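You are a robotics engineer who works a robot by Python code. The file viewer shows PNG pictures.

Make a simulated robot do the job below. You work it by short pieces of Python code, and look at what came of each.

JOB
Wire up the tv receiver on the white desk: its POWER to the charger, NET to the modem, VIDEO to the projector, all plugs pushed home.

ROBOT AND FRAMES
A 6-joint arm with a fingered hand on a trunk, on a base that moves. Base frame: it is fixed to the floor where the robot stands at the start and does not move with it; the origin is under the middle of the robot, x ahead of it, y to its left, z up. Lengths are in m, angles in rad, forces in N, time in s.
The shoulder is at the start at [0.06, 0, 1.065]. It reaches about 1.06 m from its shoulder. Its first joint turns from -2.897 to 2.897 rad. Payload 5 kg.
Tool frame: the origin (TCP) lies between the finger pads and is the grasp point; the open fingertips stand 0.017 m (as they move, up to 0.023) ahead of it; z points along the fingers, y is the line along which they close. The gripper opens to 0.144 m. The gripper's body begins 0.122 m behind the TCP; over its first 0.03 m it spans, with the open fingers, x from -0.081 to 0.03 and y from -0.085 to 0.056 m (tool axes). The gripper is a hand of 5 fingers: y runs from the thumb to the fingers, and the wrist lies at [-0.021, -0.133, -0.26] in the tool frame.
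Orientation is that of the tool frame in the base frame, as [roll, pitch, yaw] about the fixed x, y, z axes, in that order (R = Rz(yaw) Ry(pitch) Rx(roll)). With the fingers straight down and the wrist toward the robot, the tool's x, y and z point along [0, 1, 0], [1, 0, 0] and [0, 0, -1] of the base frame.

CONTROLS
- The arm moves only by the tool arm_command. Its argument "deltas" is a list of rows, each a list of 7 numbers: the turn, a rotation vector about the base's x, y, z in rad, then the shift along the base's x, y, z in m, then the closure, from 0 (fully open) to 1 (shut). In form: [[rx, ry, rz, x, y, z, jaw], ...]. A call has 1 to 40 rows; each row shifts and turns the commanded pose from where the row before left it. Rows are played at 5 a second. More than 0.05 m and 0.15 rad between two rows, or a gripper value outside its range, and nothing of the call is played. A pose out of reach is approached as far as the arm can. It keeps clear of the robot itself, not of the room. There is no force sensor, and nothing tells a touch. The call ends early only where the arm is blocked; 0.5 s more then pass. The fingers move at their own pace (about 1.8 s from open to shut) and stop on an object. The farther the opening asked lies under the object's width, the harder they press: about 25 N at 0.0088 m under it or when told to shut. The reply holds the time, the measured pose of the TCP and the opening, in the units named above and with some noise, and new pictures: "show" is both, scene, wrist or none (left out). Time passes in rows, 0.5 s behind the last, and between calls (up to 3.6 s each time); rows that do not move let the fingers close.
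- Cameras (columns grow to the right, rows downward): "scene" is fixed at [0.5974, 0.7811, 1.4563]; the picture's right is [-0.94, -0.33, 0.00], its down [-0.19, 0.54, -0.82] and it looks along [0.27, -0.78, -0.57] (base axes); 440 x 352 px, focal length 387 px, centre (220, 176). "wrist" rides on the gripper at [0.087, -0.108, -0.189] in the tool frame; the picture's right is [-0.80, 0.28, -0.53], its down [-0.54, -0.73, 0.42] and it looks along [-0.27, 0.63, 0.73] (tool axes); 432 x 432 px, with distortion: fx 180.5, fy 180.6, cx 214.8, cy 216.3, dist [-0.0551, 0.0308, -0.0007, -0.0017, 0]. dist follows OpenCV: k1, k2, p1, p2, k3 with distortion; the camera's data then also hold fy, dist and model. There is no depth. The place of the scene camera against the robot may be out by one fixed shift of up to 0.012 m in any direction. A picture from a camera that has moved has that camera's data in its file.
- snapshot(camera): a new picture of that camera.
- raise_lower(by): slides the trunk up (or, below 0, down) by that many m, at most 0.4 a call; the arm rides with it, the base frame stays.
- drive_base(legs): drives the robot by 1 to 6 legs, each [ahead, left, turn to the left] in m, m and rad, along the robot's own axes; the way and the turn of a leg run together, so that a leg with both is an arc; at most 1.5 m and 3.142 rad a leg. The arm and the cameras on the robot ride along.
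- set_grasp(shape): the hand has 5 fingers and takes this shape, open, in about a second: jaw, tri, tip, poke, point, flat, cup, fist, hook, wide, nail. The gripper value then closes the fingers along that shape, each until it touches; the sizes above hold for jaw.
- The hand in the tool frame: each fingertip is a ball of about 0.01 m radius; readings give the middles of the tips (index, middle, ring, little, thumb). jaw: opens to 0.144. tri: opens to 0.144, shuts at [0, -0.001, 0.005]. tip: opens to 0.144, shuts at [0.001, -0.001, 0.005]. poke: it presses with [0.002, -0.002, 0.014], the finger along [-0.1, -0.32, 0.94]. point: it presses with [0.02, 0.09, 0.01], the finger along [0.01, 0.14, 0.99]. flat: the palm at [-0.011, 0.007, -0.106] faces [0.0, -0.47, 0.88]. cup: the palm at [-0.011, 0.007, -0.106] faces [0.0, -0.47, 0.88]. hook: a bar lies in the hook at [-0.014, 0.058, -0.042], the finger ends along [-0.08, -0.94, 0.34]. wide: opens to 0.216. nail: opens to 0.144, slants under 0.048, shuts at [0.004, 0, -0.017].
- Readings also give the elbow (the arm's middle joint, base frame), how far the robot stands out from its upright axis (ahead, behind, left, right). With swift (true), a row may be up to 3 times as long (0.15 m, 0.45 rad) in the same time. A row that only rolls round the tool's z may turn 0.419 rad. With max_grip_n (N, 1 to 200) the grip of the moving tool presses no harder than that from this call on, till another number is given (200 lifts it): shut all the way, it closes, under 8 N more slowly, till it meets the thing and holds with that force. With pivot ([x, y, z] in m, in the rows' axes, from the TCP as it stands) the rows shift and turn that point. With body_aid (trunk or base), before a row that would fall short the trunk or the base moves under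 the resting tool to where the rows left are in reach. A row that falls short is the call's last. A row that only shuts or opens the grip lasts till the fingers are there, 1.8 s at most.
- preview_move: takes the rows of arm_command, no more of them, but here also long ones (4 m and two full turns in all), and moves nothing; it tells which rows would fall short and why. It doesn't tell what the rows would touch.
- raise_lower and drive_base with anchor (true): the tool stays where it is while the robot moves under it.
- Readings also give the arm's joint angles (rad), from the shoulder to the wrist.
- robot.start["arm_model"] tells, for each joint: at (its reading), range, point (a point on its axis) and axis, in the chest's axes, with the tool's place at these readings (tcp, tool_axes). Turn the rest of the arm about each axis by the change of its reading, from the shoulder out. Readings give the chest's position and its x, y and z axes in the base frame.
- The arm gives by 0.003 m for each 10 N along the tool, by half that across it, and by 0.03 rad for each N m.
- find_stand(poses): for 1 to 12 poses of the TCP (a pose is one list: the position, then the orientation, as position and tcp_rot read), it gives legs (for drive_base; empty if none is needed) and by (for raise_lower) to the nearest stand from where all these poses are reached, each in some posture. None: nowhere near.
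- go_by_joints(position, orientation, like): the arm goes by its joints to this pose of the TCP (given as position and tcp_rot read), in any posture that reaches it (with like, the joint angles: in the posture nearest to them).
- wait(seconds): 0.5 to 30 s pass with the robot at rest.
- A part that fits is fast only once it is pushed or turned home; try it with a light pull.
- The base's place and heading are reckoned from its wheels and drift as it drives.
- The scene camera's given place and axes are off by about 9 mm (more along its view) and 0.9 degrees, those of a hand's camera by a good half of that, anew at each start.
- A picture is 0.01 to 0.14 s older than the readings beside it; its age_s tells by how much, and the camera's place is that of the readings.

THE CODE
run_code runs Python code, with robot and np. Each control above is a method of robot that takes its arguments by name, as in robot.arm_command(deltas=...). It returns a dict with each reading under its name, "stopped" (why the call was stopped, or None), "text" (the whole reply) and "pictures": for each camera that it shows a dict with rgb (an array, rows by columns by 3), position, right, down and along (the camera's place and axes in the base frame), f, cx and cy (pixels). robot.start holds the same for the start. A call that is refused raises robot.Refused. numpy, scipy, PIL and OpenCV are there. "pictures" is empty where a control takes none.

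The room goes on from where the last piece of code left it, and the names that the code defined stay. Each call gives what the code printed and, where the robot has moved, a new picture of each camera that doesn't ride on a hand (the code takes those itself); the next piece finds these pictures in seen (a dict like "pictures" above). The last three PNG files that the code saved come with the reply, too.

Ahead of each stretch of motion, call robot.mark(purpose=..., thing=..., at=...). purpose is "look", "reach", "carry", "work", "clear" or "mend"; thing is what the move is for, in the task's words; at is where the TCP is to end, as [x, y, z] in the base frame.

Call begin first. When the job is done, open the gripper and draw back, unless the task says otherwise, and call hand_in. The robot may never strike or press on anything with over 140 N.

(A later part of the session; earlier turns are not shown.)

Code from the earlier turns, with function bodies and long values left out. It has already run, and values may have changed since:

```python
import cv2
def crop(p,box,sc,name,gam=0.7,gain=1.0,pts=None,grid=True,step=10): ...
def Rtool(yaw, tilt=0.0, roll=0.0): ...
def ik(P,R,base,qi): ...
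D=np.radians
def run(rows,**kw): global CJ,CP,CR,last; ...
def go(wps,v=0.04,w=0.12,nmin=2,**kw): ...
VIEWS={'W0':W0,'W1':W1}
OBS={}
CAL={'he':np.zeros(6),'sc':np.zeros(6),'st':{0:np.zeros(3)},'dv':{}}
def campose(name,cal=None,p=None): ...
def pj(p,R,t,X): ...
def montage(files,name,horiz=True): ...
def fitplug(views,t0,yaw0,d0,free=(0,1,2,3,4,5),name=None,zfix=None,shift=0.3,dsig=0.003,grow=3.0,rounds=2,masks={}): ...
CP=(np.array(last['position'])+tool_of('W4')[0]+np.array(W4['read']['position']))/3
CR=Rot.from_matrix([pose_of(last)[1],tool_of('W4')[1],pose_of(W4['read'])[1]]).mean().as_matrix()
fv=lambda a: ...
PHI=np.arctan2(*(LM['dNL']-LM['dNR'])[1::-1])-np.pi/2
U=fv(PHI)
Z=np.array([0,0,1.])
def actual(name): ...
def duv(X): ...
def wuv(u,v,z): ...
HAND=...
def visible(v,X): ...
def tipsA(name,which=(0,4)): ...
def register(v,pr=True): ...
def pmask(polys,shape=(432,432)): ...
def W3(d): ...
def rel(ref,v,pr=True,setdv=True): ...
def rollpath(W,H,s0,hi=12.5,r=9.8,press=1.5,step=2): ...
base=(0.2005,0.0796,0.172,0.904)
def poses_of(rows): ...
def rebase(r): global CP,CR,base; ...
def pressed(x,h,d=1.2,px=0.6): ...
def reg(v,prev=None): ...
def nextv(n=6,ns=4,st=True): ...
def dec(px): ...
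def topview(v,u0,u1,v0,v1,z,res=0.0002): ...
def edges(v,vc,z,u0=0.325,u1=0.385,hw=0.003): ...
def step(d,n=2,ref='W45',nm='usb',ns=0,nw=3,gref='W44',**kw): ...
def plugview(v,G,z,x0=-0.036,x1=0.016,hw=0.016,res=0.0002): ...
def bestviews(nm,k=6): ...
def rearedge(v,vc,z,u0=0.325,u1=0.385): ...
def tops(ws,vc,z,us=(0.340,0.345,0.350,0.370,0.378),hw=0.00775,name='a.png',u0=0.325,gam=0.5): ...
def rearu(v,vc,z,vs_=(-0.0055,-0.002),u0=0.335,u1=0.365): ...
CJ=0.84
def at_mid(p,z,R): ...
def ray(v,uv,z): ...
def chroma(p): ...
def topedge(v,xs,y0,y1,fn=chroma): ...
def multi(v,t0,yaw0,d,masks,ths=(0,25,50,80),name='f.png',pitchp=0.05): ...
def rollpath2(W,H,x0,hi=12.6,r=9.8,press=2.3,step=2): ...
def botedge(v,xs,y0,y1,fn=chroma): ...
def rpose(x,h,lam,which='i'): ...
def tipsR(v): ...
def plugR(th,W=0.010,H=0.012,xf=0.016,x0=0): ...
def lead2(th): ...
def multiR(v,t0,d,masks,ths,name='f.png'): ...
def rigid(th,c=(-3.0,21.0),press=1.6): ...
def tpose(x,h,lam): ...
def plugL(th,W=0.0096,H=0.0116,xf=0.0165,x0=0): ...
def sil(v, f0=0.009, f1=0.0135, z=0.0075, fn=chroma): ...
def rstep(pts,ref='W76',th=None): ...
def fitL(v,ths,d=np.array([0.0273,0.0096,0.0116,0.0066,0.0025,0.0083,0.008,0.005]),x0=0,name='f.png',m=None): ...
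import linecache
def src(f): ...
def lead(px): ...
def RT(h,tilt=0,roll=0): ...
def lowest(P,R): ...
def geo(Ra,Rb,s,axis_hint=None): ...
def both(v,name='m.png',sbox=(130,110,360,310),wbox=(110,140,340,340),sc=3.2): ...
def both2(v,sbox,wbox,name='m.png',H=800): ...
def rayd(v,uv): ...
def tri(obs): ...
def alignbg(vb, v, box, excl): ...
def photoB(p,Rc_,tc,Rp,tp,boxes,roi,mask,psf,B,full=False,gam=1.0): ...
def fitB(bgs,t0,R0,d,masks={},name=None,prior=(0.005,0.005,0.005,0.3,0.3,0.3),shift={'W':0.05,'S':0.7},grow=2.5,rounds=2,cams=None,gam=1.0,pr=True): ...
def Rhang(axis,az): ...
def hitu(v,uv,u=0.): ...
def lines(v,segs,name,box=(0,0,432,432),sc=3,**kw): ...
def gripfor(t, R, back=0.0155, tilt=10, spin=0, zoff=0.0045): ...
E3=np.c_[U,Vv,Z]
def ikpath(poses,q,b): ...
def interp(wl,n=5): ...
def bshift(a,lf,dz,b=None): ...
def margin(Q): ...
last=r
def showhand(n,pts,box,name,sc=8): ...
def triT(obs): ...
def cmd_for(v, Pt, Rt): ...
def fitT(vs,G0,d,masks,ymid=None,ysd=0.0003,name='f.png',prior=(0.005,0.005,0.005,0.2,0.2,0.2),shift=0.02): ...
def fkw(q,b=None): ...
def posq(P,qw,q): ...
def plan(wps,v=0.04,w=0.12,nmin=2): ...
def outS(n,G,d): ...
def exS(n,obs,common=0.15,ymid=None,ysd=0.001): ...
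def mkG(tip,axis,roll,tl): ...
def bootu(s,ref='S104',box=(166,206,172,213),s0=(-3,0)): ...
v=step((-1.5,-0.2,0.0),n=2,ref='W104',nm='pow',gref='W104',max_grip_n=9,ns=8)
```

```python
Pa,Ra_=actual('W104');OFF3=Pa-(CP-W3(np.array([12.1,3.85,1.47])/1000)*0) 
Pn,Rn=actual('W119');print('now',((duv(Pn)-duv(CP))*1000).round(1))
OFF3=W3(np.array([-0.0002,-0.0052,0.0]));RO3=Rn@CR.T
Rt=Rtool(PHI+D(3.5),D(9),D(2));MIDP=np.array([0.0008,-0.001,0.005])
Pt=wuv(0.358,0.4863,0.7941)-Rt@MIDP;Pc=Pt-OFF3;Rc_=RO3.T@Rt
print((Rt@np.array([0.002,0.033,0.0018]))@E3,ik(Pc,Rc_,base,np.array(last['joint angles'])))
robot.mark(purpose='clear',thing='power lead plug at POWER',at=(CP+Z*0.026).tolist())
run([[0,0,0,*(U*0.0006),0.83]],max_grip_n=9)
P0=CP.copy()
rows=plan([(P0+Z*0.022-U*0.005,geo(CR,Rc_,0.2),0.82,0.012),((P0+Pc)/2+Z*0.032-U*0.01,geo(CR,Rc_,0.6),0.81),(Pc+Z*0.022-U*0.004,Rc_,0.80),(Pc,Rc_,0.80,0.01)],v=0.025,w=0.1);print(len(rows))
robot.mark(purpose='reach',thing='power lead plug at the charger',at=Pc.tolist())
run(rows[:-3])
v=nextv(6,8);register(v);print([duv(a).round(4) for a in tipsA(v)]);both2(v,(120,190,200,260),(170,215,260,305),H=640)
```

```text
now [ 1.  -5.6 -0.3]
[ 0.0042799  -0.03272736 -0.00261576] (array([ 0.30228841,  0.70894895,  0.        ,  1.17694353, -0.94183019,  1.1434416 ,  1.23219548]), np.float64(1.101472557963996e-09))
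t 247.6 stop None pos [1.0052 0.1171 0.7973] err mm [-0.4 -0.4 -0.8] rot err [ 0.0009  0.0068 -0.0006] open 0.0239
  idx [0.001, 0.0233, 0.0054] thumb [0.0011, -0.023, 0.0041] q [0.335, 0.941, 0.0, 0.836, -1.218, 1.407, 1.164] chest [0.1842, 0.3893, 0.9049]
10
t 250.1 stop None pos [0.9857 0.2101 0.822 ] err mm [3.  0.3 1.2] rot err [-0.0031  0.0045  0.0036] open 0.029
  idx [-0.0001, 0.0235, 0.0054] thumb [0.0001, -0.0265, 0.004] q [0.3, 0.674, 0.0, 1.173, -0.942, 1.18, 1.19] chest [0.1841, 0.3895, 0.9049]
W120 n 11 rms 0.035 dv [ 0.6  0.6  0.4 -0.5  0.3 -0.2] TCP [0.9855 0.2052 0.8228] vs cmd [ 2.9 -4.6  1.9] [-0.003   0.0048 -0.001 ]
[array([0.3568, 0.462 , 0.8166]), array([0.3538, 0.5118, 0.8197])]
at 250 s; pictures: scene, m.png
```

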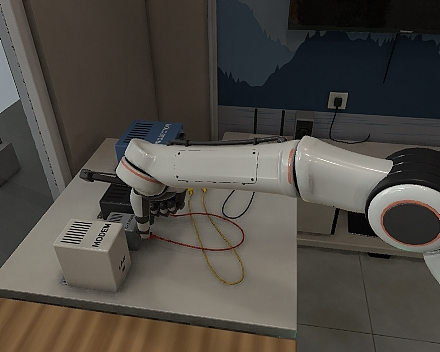

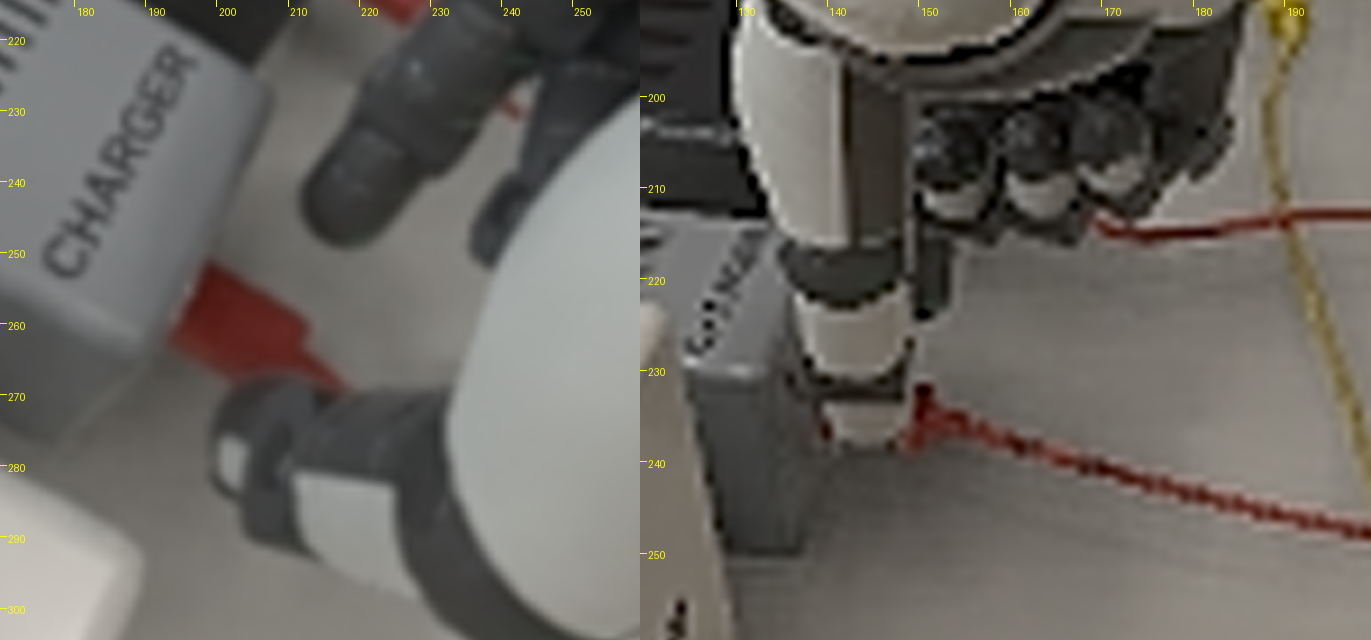

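```python
Rt=Rtool(PHI+D(2.5),D(9),D(-1.5));Pt=wuv(0.3578,0.4861,0.7941)-Rt@np.array([0.0005,-0.0015,0.0047]);Pc,Rc_=cmd_for('W120',Pt,Rt)
Pc=Pc+U*0.0012+Z*0.0003
go([(Pc,Rc_,0.835)],v=0.009,w=0.05)
v=nextv(8,0);register(v);print([duv(a).round(4) for a in tipsA(v)]);print(rearu(v,0.4859,0.7989,vs_=(-0.006,-0.003)))
tops(['W120',v],0.4859,0.7989,us=(0.345,0.3507,0.376,0.378),hw=0.00775)
```

```text
t 251.4 stop None pos [0.9861 0.2099 0.7978] err mm [0.2 0.  0.7] rot err [-0.0006  0.0033  0.0014] open 0.0231
  idx [0.0004, 0.0177, 0.0049] thumb [0.0004, -0.0195, 0.0026] q [0.279, 0.693, 0.0, 1.223, -1.03, 1.133, 1.321] chest [0.184, 0.3895, 0.9049]
W121 n 11 rms 0.053 dv [ 0.8 -0.4 -0.6  0.7  0.3 -0.4] TCP [0.9879 0.204  0.7984] vs cmd [ 1.9 -5.9  1.3] [ 0.0011  0.0041 -0.0016]
[array([0.3587, 0.4658, 0.794 ]), array([0.3567, 0.503 , 0.7955])]
348.72
at 251 s; pictures: scene, a.png
```

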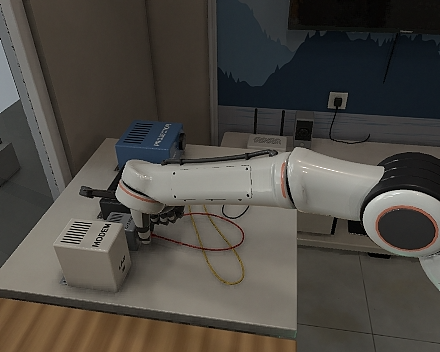

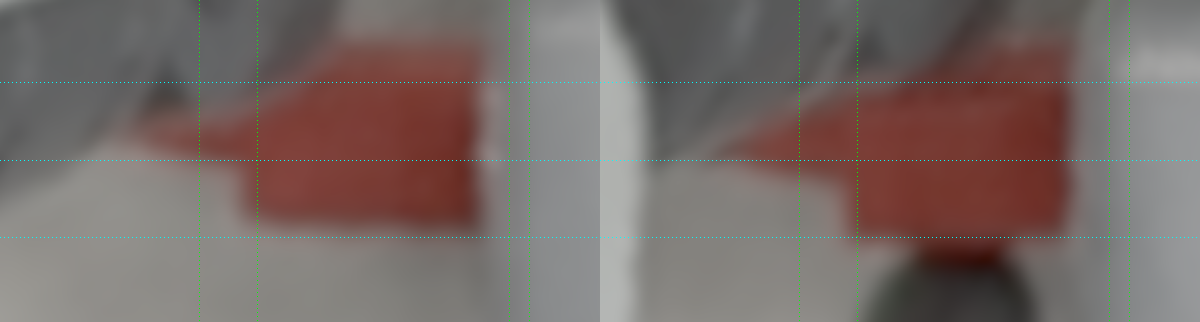

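```python
robot.mark(purpose='work',thing='power lead plug into the charger',at=(CP+U*0.006).tolist())
run([[0,0,0,*W3([0,0.0009,-0.0003]),0.84],[0,0,0,0,0,0,1.0]],max_grip_n=13)
v=nextv(6,0);rel('W121',v);print([duv(a).round(4) for a in tipsA(v)]);print(rearu(v,0.4859,0.7989,vs_=(-0.006,-0.003)))
def st2(d,ref,vc,z,n=2,vs_=(-0.006,-0.003),**kw):
    d=W3(np.array(d)/1000);run([[0,0,0,*(d/n),CJ]]*n,**kw)
    v=nextv(5,0);rel(ref,v);P,R=actual(v);print(v,'act-cmd',((duv(P)-duv(CP))*1000).round(2),'tips',[duv(a).round(4).tolist() for a in tipsA(v)],'rear',rearu(v,vc,z,vs_=vs_));return v
v2=st2((4.0,0.9,0),'W121',0.4859,0.7989,n=3,max_grip_n=13)
tops([v,v2],0.4859,0.7989,us=(0.345,0.3507,0.376,0.378),hw=0.00775)
```

```text
t 253.2 stop None pos [0.9874 0.2106 0.7978] err mm [ 1.7 -0.2  1. ] rot err [-0.0006  0.0033  0.0014] open 0.0134
  idx [0.0013, 0.0153, 0.0049] thumb [-0.0001, -0.017, 0.0047] q [0.278, 0.695, 0.0, 1.222, -1.03, 1.133, 1.323] chest [0.1841, 0.3895, 0.9049]
W121 -> W122 n 136 near 72 chi 0.94 dTCP [ 0.67  0.56 -1.31] drot [ 0.6  0.1 -0.6] sd [0.01 0.   0.01]
[array([0.3602, 0.4688, 0.7928]), array([0.3574, 0.5011, 0.7921])]
348.92
t 254.1 stop None pos [0.9881 0.2102 0.7968] err mm [-1.4 -2.2  0. ] rot err [-0.0004  0.0065 -0.0014] open 0.0138
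  idx [0.0003, 0.0161, 0.0056] thumb [-0.0013, -0.0159, 0.0032] q [0.274, 0.702, 0.0, 1.211, -1.033, 1.143, 1.319] chest [0.1816, 0.3895, 0.9036]
W121 -> W123 n 133 near 72 chi 0.96 dTCP [ 1.73  1.23 -1.31] drot [ 0.6  2.4 -2.8] sd [0.01 0.01 0.01]
W123 act-cmd [-1.44 -6.7   0.34] tips [[0.3603, 0.4687, 0.792], [0.3571, 0.5006, 0.7934]] rear 349.11
at 254 s; pictures: scene, a.png
```

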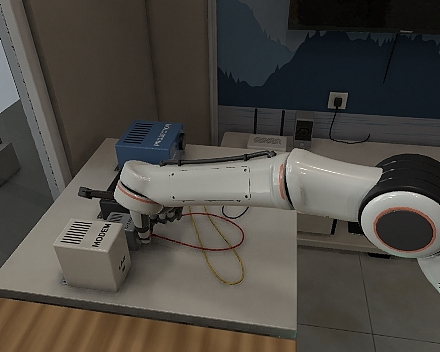

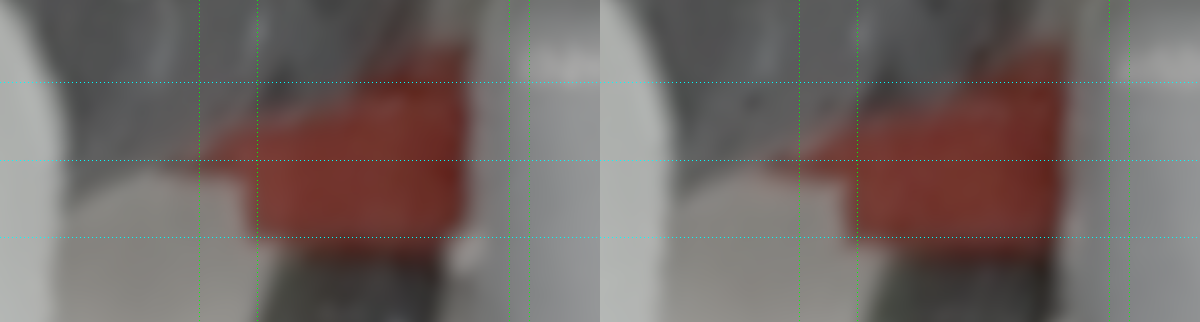

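```python
v3=st2((2.5,0.6,0.3),'W121',0.4859,0.7989,n=2,max_grip_n=16)
tops([v2,v3],0.4859,0.7989,us=(0.345,0.3507,0.376,0.378),hw=0.00775)
```

```text
t 254.9 stop None pos [0.9897 0.2116 0.7979] err mm [-2.2 -1.9  0.8] rot err [-0.0008  0.0084 -0.0014] open 0.0126
  idx [0.0009, 0.0166, 0.0067] thumb [-0.0019, -0.0141, 0.003] q [0.274, 0.709, 0.0, 1.199, -1.033, 1.152, 1.312] chest [0.1815, 0.3894, 0.9036]
W121 -> W124 n 134 near 72 chi 1.34 dTCP [ 3.44  0.95 -0.95] drot [ 0.2  4.7 -2.9] sd [0.01 0.01 0.01]
W124 act-cmd [-2.23 -7.58  0.4 ] tips [[0.3628, 0.4679, 0.7913], [0.3582, 0.4985, 0.7939]] rear 349.26
at 255 s; pictures: scene, a.png
```

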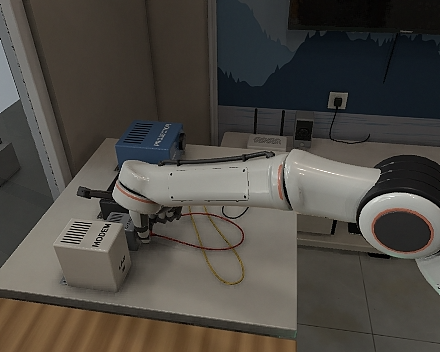

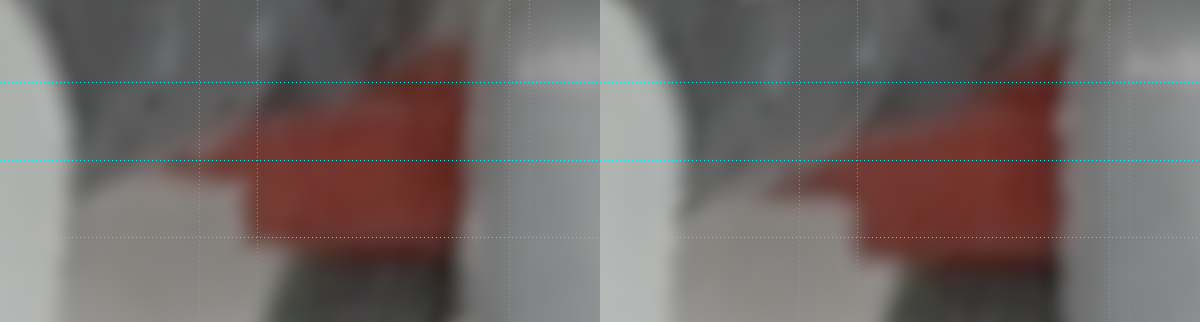

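```python
def sidev(v,vc,z,u=0.3515,side=-1):
    I,us,vs=topview(v,u-0.0006,u+0.0006,vc-0.016,vc+0.016,z);Rd=(I[...,0]-I[...,1]).mean(1);x=(vs-vc)*1000
    lev=np.median(Rd[(x*side>2.5)&(x*side<4.5)]);bg=np.median(Rd[x*side>12.5]);h=(lev+bg)/2;i=np.where(Rd>h)[0];return round(float(x[i.max() if side<0 else i.min()]),1)
print([sidev(w,0.4859,0.7989) for w in ('W120','W121','W122','W123','W124')])
v4=st2((1.0,1.6,0.2),'W121',0.4859,0.7989,n=2,max_grip_n=16);print(sidev(v4,0.4859,0.7989))
tops([v3,v4],0.4859,0.7989,us=(0.345,0.3507,0.376,0.378),hw=0.00775)
```

```text
[-6.2, -8.2, -7.8, -8.4, -9.2]
t 255.8 stop None pos [0.9903 0.2119 0.797 ] err mm [-2.2 -3.3 -0.3] rot err [-0.0008  0.0084 -0.0014] open 0.0122
  idx [0.0009, 0.0166, 0.0067] thumb [-0.0005, -0.0148, 0.0041] q [0.272, 0.71, 0.0, 1.196, -1.035, 1.154, 1.314] chest [0.1814, 0.3893, 0.9036]
W121 -> W125 n 131 near 72 chi 1.30 dTCP [ 3.86  1.55 -1.02] drot [-0.2  4.6 -3.9] sd [0.01 0.01 0.02]
W125 act-cmd [-2.81 -8.58  0.13] tips [[0.3632, 0.4685, 0.7913], [0.3602, 0.4998, 0.7929]] rear 350.09
-8.6
at 256 s; pictures: scene, a.png
```

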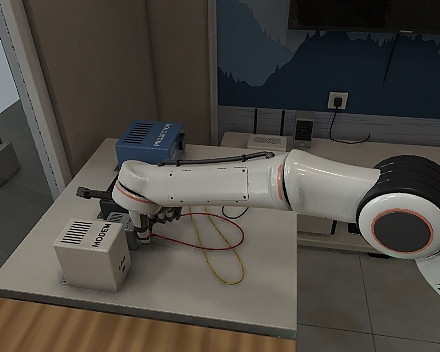

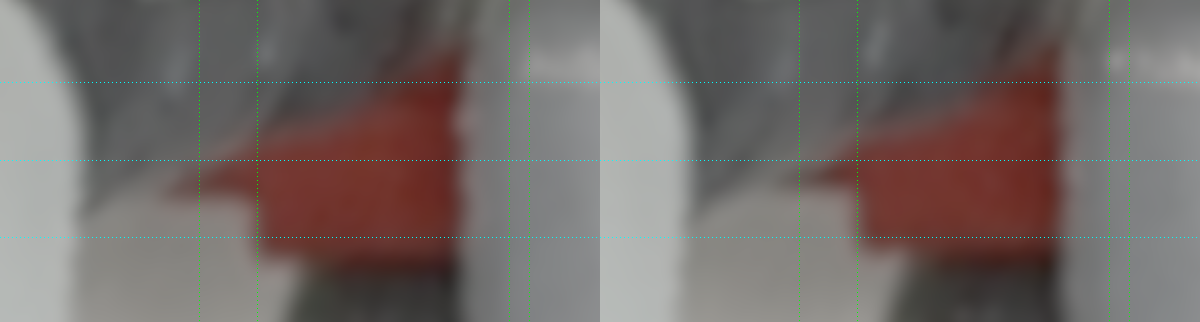

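```python
v5=st2((1.2,1.3,0.2),'W121',0.4859,0.7989,n=2,max_grip_n=16);print(sidev(v5,0.4859,0.7989))
tops(['W122',v3,v4,v5],0.4859,0.7989,us=(0.345,0.3507,0.376,0.378),hw=0.00775)
```

```text
t 256.6 stop None pos [0.9902 0.2134 0.7962] err mm [-3.3 -3.3 -1.3] rot err [-0.0032  0.0099 -0.0027] open 0.0126
  idx [0.0018, 0.0174, 0.0063] thumb [-0.0007, -0.0152, 0.0029] q [0.269, 0.712, 0.0, 1.194, -1.037, 1.161, 1.314] chest [0.1814, 0.3893, 0.9036]
W121 -> W126 n 132 near 72 chi 1.35 dTCP [ 4.15  3.06 -0.77] drot [-0.1  6.3 -5.5] sd [0.01 0.01 0.02]
W126 act-cmd [-3.73 -8.37  0.17] tips [[0.3643, 0.4692, 0.7921], [0.3601, 0.5018, 0.7943]] rear 350.58
-7.6
at 257 s; pictures: scene, a.png
```

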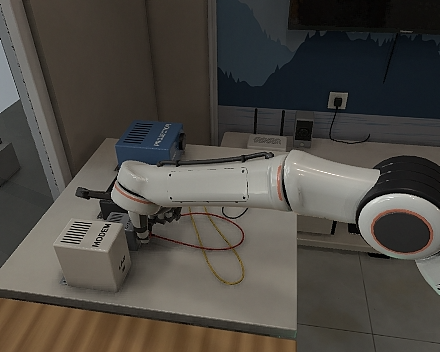

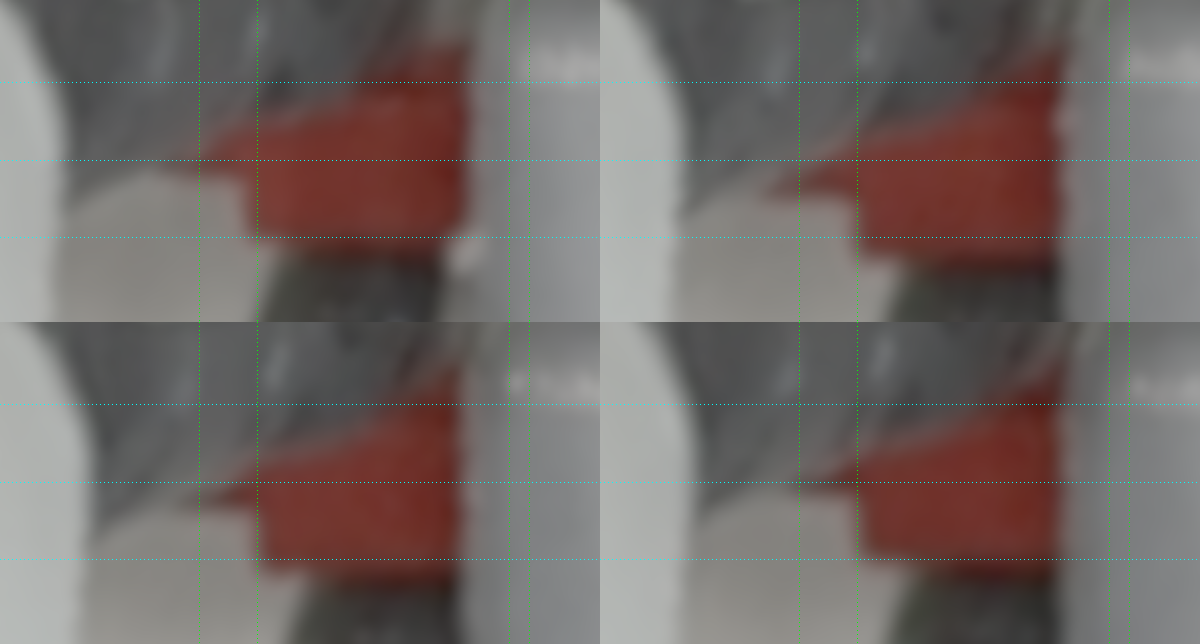

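```python
robot.mark(purpose='work',thing='power lead plug at the charger, light pull',at=(CP-U*0.008).tolist())
v6=st2((-7.8,-3.1,-0.2),'W121',0.4859,0.7989,n=5,max_grip_n=10);print(sidev(v6,0.4859,0.7989))
tops([v5,v6],0.4859,0.7989,us=(0.345,0.3507,0.376,0.378),hw=0.00775)
```

```text
t 258.0 stop None pos [0.9871 0.2117 0.7971] err mm [ 0.7 -0.5 -0.2] rot err [0.0015 0.0028 0.0028] open 0.0135
  idx [0.0016, 0.0159, 0.0065] thumb [0.0021, -0.0154, 0.0038] q [0.274, 0.693, 0.0, 1.223, -1.031, 1.134, 1.323] chest [0.1839, 0.3897, 0.9027]
W121 -> W127 n 134 near 72 chi 0.83 dTCP [ 1.66  2.72 -0.48] drot [0.2 0.2 1.6] sd [0.01 0.01 0.01]
W127 act-cmd [ 1.58 -5.61  0.67] tips [[0.3617, 0.4704, 0.7921], [0.3604, 0.5017, 0.7942]] rear 350.38
-7.0
at 258 s; pictures: scene, a.png
```

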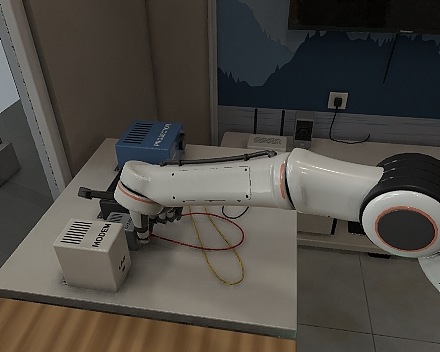

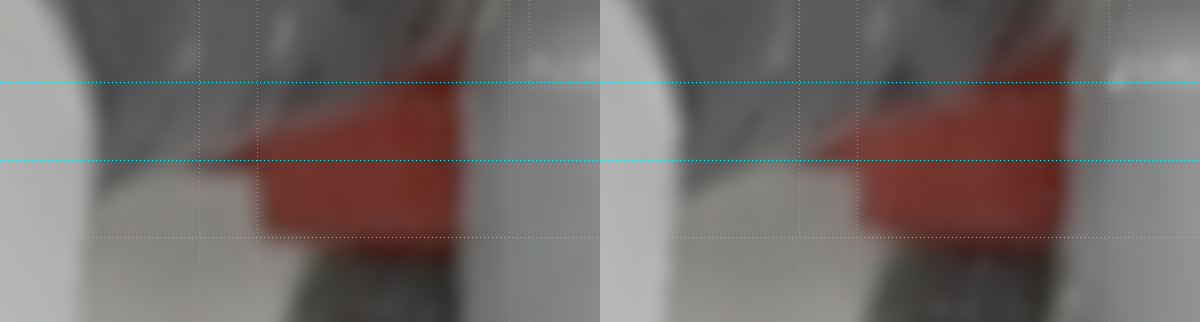

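```python
print(src(rollpath));print(src(rollpath2))
ks=sorted([k for k in linecache.cache if k.startswith('code')],key=lambda k:int(k[4:]))
hits=[k for k in ks if 'rollpath(' in ''.join(linecache.cache[k][2])];print(hits)
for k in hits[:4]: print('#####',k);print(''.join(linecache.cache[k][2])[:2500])
```

```text
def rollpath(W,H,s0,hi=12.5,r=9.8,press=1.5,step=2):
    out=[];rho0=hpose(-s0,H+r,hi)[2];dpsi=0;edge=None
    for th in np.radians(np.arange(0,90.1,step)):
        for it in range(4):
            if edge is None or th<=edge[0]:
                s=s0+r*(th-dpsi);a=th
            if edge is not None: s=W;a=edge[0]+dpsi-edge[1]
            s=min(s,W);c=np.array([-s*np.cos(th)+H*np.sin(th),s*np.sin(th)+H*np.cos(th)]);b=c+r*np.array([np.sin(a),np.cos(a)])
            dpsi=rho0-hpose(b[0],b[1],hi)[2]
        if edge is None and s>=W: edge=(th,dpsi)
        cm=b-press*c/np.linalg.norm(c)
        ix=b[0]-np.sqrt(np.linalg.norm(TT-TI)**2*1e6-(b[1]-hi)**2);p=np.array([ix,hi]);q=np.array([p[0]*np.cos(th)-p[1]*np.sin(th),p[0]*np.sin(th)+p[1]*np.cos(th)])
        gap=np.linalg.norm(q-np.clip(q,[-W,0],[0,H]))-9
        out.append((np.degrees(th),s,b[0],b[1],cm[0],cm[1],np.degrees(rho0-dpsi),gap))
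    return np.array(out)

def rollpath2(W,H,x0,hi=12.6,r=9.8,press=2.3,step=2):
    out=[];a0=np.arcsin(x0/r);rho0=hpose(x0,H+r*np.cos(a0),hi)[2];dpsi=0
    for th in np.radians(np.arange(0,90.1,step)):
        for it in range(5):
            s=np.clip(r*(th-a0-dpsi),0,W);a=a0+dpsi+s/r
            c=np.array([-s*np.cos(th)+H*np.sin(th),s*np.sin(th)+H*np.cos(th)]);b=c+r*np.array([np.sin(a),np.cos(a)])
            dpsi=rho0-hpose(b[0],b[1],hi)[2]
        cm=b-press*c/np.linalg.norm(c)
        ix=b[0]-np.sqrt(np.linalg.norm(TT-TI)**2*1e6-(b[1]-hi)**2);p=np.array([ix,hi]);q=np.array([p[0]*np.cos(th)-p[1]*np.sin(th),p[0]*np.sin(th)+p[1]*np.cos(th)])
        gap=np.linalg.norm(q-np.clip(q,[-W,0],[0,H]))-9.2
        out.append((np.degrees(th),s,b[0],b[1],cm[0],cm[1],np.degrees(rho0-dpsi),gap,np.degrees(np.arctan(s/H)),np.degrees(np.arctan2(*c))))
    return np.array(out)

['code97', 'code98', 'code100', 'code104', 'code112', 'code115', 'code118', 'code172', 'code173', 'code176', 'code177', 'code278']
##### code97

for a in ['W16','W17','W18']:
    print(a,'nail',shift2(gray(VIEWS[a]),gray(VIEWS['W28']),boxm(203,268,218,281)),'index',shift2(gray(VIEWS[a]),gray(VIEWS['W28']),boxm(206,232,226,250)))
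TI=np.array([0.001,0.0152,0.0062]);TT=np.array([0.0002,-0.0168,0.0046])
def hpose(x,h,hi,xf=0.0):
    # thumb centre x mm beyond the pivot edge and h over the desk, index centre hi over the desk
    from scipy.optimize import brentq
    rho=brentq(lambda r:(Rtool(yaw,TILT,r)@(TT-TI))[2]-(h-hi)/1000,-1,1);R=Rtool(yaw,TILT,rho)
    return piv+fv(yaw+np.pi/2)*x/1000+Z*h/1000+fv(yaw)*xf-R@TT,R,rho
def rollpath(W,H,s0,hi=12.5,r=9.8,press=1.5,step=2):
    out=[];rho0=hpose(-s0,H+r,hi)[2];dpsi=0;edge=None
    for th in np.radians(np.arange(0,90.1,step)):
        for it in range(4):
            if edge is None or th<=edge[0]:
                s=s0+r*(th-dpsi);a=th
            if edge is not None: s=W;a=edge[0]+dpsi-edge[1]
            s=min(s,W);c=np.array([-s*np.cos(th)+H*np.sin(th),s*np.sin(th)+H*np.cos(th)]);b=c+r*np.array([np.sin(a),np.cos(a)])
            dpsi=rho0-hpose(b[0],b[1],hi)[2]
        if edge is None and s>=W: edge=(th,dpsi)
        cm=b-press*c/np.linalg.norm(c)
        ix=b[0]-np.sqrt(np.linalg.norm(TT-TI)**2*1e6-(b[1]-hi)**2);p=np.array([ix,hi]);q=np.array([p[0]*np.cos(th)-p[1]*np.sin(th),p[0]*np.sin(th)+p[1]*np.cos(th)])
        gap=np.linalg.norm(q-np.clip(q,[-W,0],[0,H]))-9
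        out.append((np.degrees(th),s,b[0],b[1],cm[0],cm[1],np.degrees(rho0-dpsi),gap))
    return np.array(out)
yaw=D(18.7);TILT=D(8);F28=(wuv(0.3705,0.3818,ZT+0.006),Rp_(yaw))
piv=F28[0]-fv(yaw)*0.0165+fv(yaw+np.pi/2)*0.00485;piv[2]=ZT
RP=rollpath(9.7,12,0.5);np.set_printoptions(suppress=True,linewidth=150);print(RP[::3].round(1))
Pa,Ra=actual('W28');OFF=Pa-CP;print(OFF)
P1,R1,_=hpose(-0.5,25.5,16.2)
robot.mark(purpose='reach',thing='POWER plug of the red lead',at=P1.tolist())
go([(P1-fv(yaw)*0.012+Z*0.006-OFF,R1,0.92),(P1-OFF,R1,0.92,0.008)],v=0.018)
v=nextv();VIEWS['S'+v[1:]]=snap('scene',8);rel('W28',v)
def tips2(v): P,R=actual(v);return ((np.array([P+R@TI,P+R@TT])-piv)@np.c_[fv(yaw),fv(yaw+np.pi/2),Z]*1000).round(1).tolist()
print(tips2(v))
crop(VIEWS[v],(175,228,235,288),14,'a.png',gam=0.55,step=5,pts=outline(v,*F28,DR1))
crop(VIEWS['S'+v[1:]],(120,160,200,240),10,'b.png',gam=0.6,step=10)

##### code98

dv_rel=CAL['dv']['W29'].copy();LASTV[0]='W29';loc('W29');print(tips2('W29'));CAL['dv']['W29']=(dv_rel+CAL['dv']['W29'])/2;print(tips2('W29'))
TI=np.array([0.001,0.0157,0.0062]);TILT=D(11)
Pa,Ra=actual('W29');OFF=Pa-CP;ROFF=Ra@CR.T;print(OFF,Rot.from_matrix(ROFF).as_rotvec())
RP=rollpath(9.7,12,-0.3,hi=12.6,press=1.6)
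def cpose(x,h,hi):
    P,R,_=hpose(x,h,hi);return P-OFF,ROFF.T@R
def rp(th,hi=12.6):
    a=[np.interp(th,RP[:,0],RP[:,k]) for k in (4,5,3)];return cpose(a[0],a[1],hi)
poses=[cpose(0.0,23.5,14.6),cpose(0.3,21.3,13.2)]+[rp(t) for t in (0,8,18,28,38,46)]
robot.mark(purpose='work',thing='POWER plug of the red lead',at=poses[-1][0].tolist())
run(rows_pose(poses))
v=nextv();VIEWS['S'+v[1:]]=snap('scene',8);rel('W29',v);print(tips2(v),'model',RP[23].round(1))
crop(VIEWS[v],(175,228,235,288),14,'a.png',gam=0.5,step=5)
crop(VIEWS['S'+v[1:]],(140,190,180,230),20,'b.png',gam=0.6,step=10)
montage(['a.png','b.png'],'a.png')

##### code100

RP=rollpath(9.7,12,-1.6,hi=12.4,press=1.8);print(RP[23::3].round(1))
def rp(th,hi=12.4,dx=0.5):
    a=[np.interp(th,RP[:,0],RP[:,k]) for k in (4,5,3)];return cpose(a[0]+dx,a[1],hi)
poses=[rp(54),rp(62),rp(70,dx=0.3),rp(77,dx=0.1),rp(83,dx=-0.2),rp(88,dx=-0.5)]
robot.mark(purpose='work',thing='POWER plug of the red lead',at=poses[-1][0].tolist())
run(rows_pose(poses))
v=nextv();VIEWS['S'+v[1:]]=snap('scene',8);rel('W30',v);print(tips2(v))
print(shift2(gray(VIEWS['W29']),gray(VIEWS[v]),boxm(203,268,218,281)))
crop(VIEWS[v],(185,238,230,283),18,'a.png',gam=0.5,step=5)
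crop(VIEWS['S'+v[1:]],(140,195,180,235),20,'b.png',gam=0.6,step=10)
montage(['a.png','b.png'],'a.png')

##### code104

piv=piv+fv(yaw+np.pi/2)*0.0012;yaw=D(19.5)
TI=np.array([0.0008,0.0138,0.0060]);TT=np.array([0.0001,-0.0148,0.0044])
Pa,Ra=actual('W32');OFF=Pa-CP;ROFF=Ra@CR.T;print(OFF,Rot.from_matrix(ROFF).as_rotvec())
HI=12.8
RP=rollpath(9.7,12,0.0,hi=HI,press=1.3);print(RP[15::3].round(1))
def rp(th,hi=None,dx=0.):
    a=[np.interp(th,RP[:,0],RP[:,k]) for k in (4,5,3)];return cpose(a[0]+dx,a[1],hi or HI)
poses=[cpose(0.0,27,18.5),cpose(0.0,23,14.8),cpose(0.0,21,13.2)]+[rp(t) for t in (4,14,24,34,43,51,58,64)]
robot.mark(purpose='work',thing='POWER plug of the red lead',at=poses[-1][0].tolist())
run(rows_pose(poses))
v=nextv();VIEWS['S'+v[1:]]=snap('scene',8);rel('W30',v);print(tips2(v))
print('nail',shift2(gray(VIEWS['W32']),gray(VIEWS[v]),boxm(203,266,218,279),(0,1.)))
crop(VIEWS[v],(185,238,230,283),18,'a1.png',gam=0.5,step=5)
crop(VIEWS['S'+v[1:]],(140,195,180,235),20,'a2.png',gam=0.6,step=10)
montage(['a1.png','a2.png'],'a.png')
at 258 s; pictures: none, as the robot has not moved
```

```python
DY=np.array([0.028,0.012,0.015,0.010,0.008,0.012,0.008,0.005])
YB0=wuv(0.307,0.261,0.7705);YA0=wuv(0.272,0.244,0.7705)
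cand=[]
for v in VIEWS:
    if v[0]!='W' or v not in CAL['dv']: continue
    R,t=campose(v)
    for nm,Y in (('B',YB0),('A',YA0)):
        c=Y-fv(D(-54))*0.012;p=pj(VIEWS[v],R,t,c)[0]
        if (c-t)@R[:,2]>0.05 and 15<p[0]<417 and 15<p[1]<417 and cv2.pointPolygonTest(HAND,(float(p[0]),float(p[1])),True)<-12 and visible(v,np.array([c])):
            d=duv(t)-duv(c);cand.append((v,nm,round(float(np.linalg.norm(d)),2),int(np.degrees(np.arctan2(d[1],d[0]))),int(np.degrees(np.arcsin(d[2]/np.linalg.norm(d)))),v in OBS.get('usbS',{}) or any(v in OBS[k] for k in OBS)))
print([c for c in cand if c[-1]])
```

```text
[('W0', 'B', 0.82, -161, 33, True), ('W0', 'A', 0.79, -162, 34, True), ('W2', 'B', 0.82, 162, 41, True), ('W2', 'A', 0.8, 160, 43, True), ('W102', 'B', 0.33, 166, 74, True), ('W102', 'A', 0.32, 142, 78, True)]
at 258 s; pictures: none, as the robot has not moved
```

```python
ims=[]
for v in ['W102','W103','W87','W101','W88','W20','W21','W19','W4','W5','W6','W7']:
    if v not in VIEWS: continue
    R,t=campose(v);c=(YB0+YA0)/2-fv(D(-54))*0.01;p=pj(VIEWS[v],R,t,c)[0];d=duv(t)-duv(c)
    print(v,p.round(0),round(float(np.linalg.norm(d)),2),int(np.degrees(np.arctan2(d[1],d[0]))),int(np.degrees(np.arcsin(d[2]/np.linalg.norm(d)))))
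    if 0<p[0]<432 and 0<p[1]<432 and len(ims)<8:
        x,y=int(p[0]),int(p[1]);crop(VIEWS[v],(x-30,y-30,x+30,y+30),7.5,'c%s.png'%v,gam=0.6,step=10);ims.append('c%s.png'%v)
print(ims);montage(ims[:4],'r1.png');montage(ims[4:],'r2.png');montage(['r1.png','r2.png'],'m.png',horiz=False)
```

```text
W102 [145. 202.] 0.32 155 76
W103 [237. 216.] 0.33 64 47
W87 [ 74. 292.] 0.32 -130 40
W101 [ 87. 240.] 0.47 -166 22
W88 [142. 372.] 0.5 -163 1
W20 [308. 217.] 0.48 138 26
W21 [227. 229.] 0.36 95 33
W19 [313. 213.] 0.48 139 25
W4 [251. 231.] 0.6 140 39
W5 [315. 203.] 0.45 151 34
W6 [347. 201.] 0.44 145 29
W7 [347. 209.] 0.43 144 30
['cW102.png', 'cW103.png', 'cW87.png', 'cW101.png', 'cW88.png', 'cW20.png', 'cW21.png', 'cW19.png']
at 258 s; pictures: m.png
```

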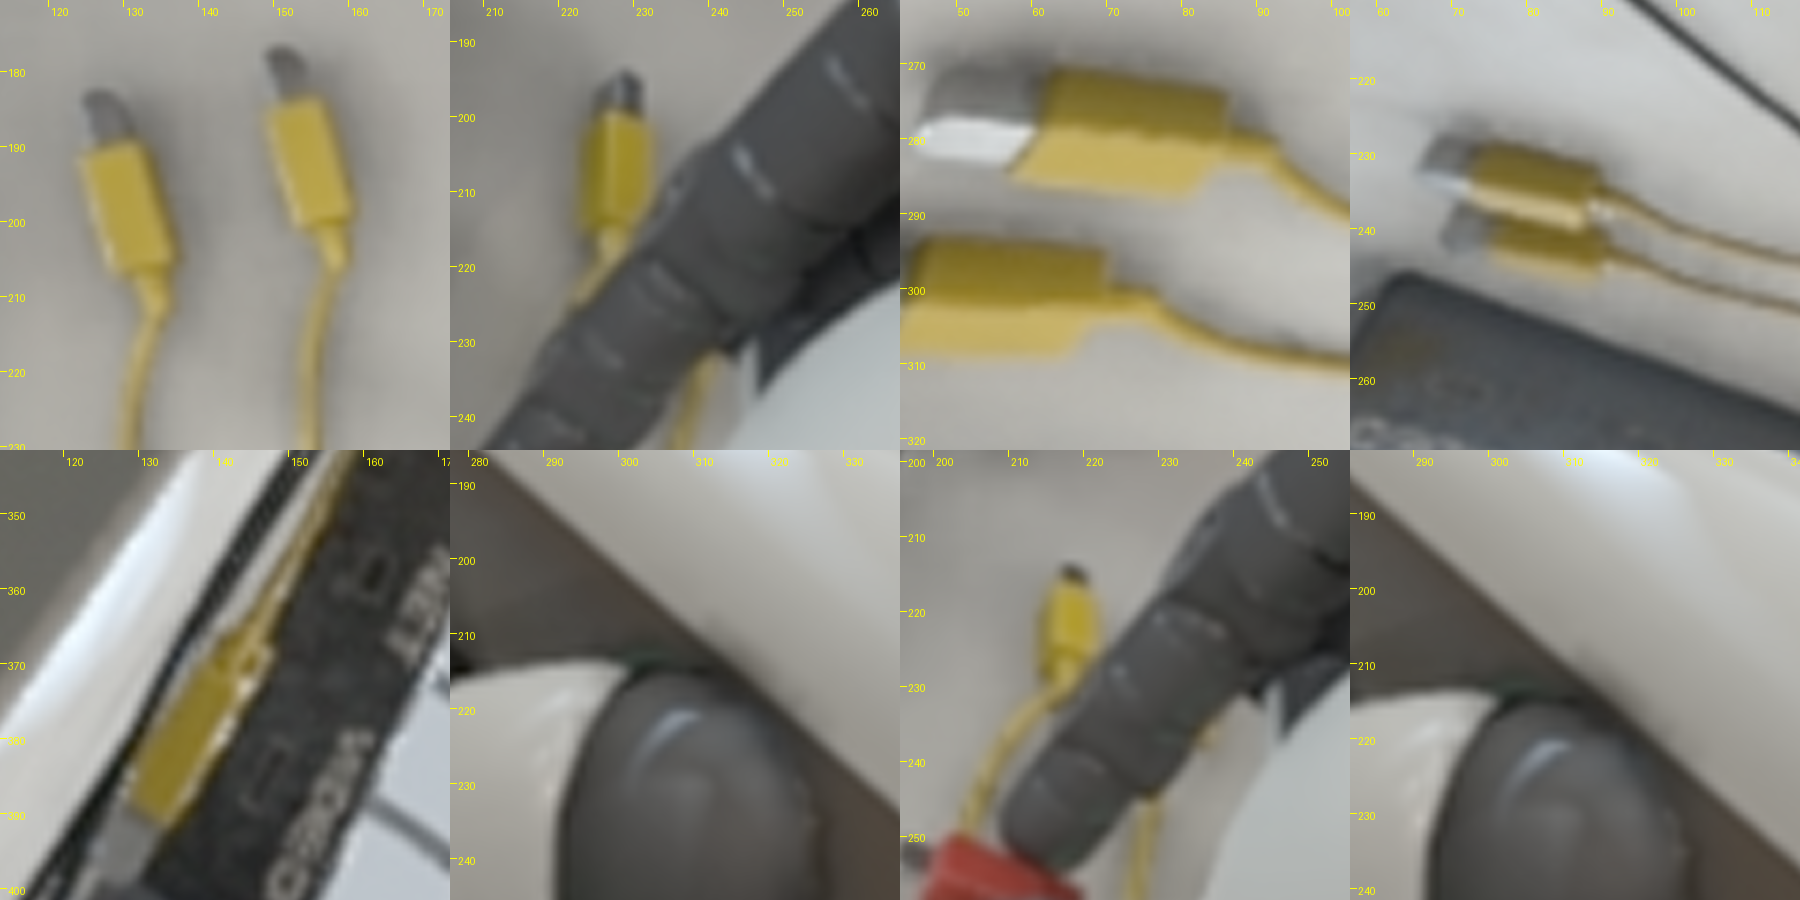

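```python
for v in ('W87','W101'): print(v,pj(VIEWS[v],*campose(v),np.array([YA0,YB0])).round(1))
tA,yA,dA=fitplug(['W102','W87','S102'],YA0,D(-54),DY,free=(0,1,2,3,4,5),name='a.png',shift=0.8,dsig=0.003);print(duv(tA))
tB,yB,dB=fitplug(['W102','W103','W21','S102'],YB0,D(-54),dA,free=(0,1,2,3,4,5),name='b.png',shift=0.3,dsig=0.002,masks={'W103':pmask([[(229,218),(236,206),(250,206),(250,230),(229,230)]])});print(duv(tB))
```

```text
W87 [[ 73.8 280.5]
 [ 56.5 301.9]]
W101 [[ 81.2 235.1]
 [ 82.7 243.1]]
front [ 0.9457 -0.0387  0.7697] yaw -53.0 dims mm [11.9  7.4  5.8 25.7 13.4  3.3  8.   5. ] bottom 0.7668 shifts [[1.73, 0.82], [3.68, 1.39], [1.17, 1.03]] cost 1534.2 sd [0.4  0.7  0.97 0.08 0.25 0.22 0.34 0.22 0.12 0.27]
[0.27043531 0.25280234 0.76968381]
front [ 0.9895 -0.0343  0.7686] yaw -52.8 dims mm [27.3 12.5 11.7 11.9  6.9 13.5  8.   5. ] bottom 0.7628 shifts [[0.5, -0.1], [0.18, 0.23], [0.03, 0.07], [0.05, 0.17]] cost 543.9 sd [0.31 0.47 0.58 0.07 0.26 0.14 0.38 0.25 0.24 0.49]
[0.31428517 0.24902042 0.7686121 ]
at 258 s; pictures: a.png, b.png
```

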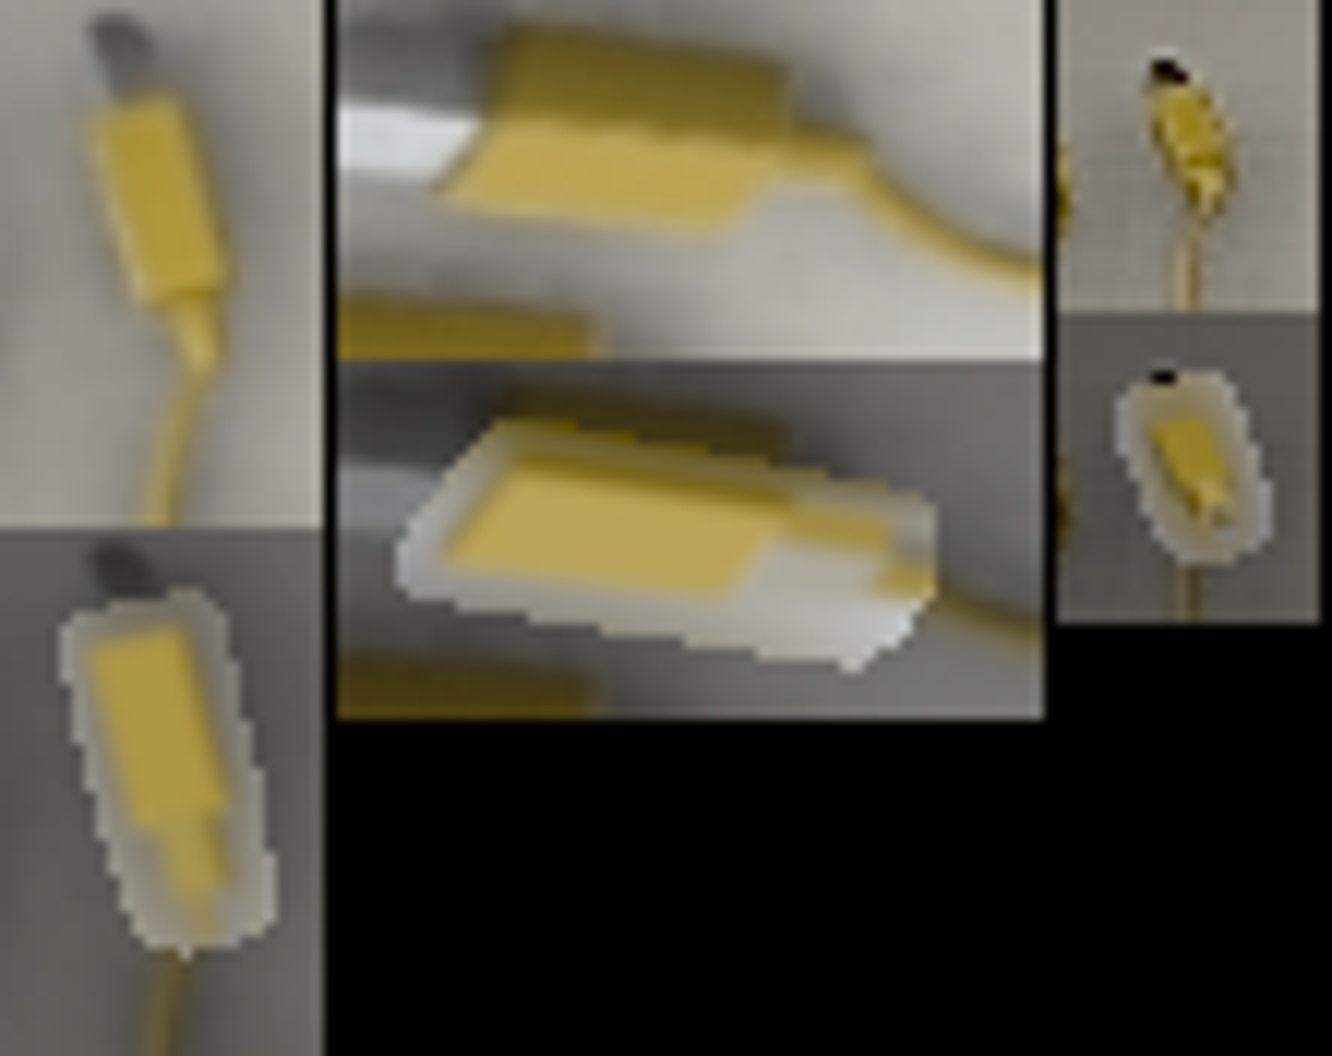

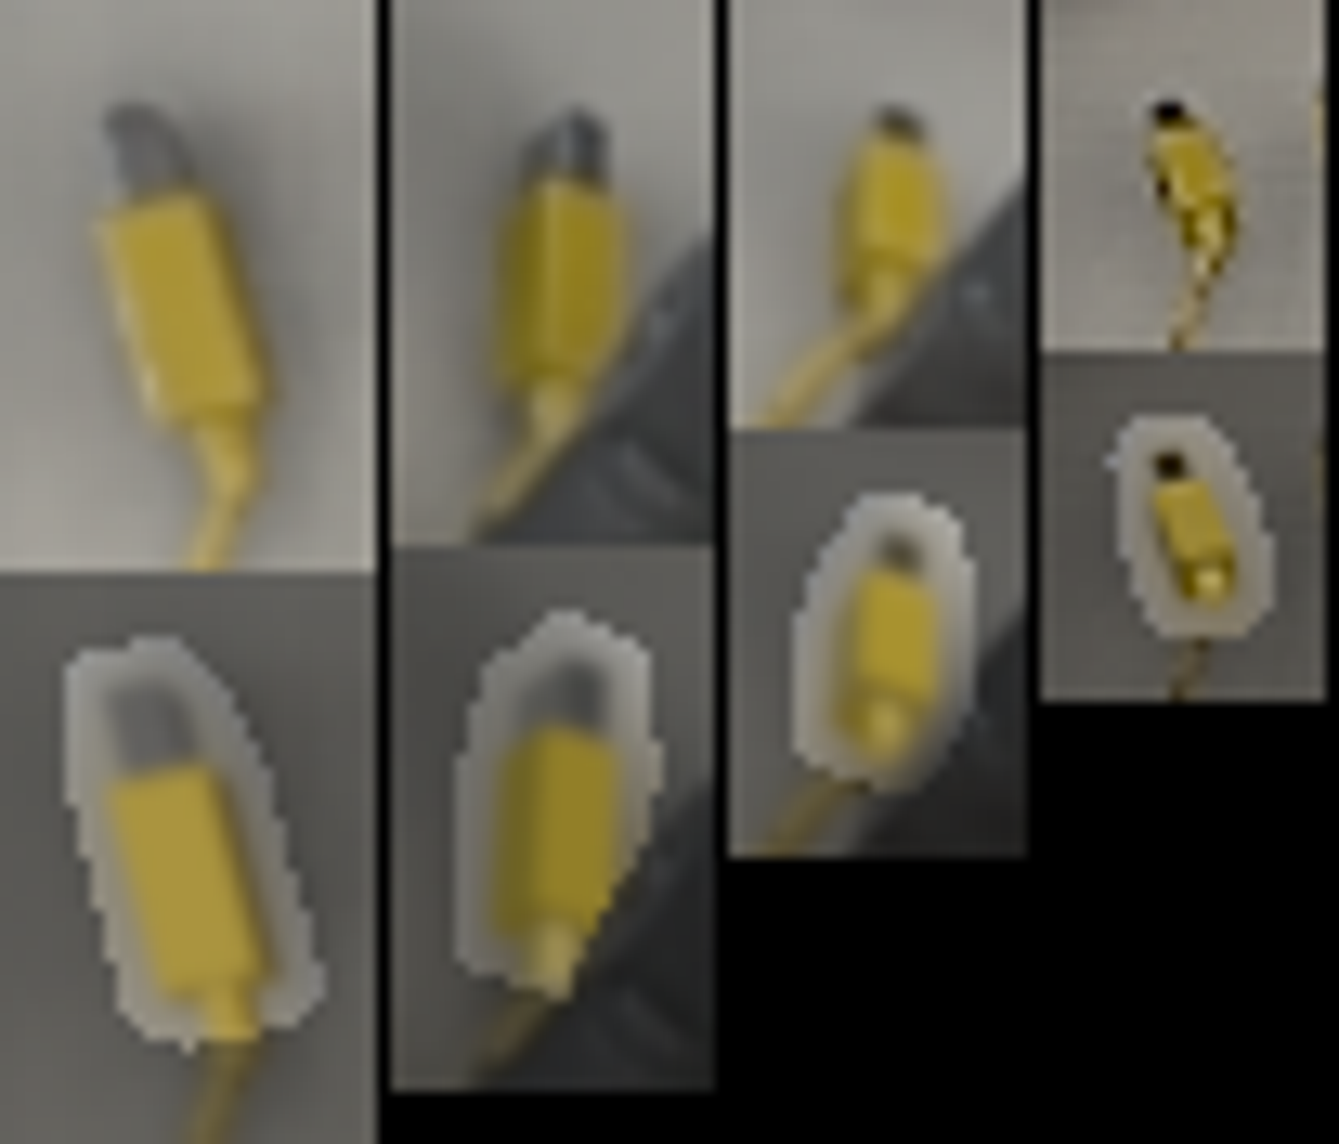

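```python
DY=np.array([0.0273,0.012,0.015,0.012,0.008,0.0117,0.008,0.005])
hd=fv(D(-53));tA0=YA0+hd*0.0135;tB0=YB0+hd*0.0135
for v in ('W87','W101','W102'): print(v,pj(VIEWS[v],*campose(v),np.array([tA0,tB0])).round(1))
tA,yA,dA=fitplug(['W102','W87','S102'],tA0,D(-53),DY,free=(0,1,2,3,4,5),name='a.png',shift=1.0,dsig=0.003,rounds=3);print(duv(tA))
tB,yB,dB=fitplug(['W102','W103','W87','S102'],tB0,D(-53),dA,free=(0,1,2,3,4,5),name='b.png',shift=0.8,dsig=0.002,rounds=3,masks={'W103':pmask([[(229,218),(236,206),(250,206),(250,230),(229,230)]])});print(duv(tB))
```

```text
W87 [[ 61.4 278.8]
 [ 43.1 301.2]]
W101 [[ 73.6 233.3]
 [ 75.7 241.5]]
W102 [[153.  185.6]
 [129.5 190.8]]
front [ 0.9622 -0.0618  0.7642] yaw -51.6 dims mm [27.6 12.5 14.6 13.   8.3 12.5  8.   5. ] bottom 0.7569 shifts [[1.88, 1.89], [4.86, 1.88], [1.05, -0.22]] cost 988.1 sd [0.33 0.61 0.86 0.06 0.16 0.1  0.14 0.09 0.08 0.17]
[0.28240378 0.22709568 0.76421168]
front [ 0.9931 -0.0336  0.7652] yaw -52.0 dims mm [27.2 12.1 14.1 12.7  8.4 12.1  8.   5. ] bottom 0.7582 shifts [[2.4, 0.14], [2.62, 1.04], [2.39, 0.02], [1.19, -0.64]] cost 1037.8 sd [0.28 0.44 0.58 0.06 0.12 0.1  0.12 0.08 0.11 0.14]
[0.31803494 0.24907684 0.76524041]
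at 258 s; pictures: a.png, b.png
```

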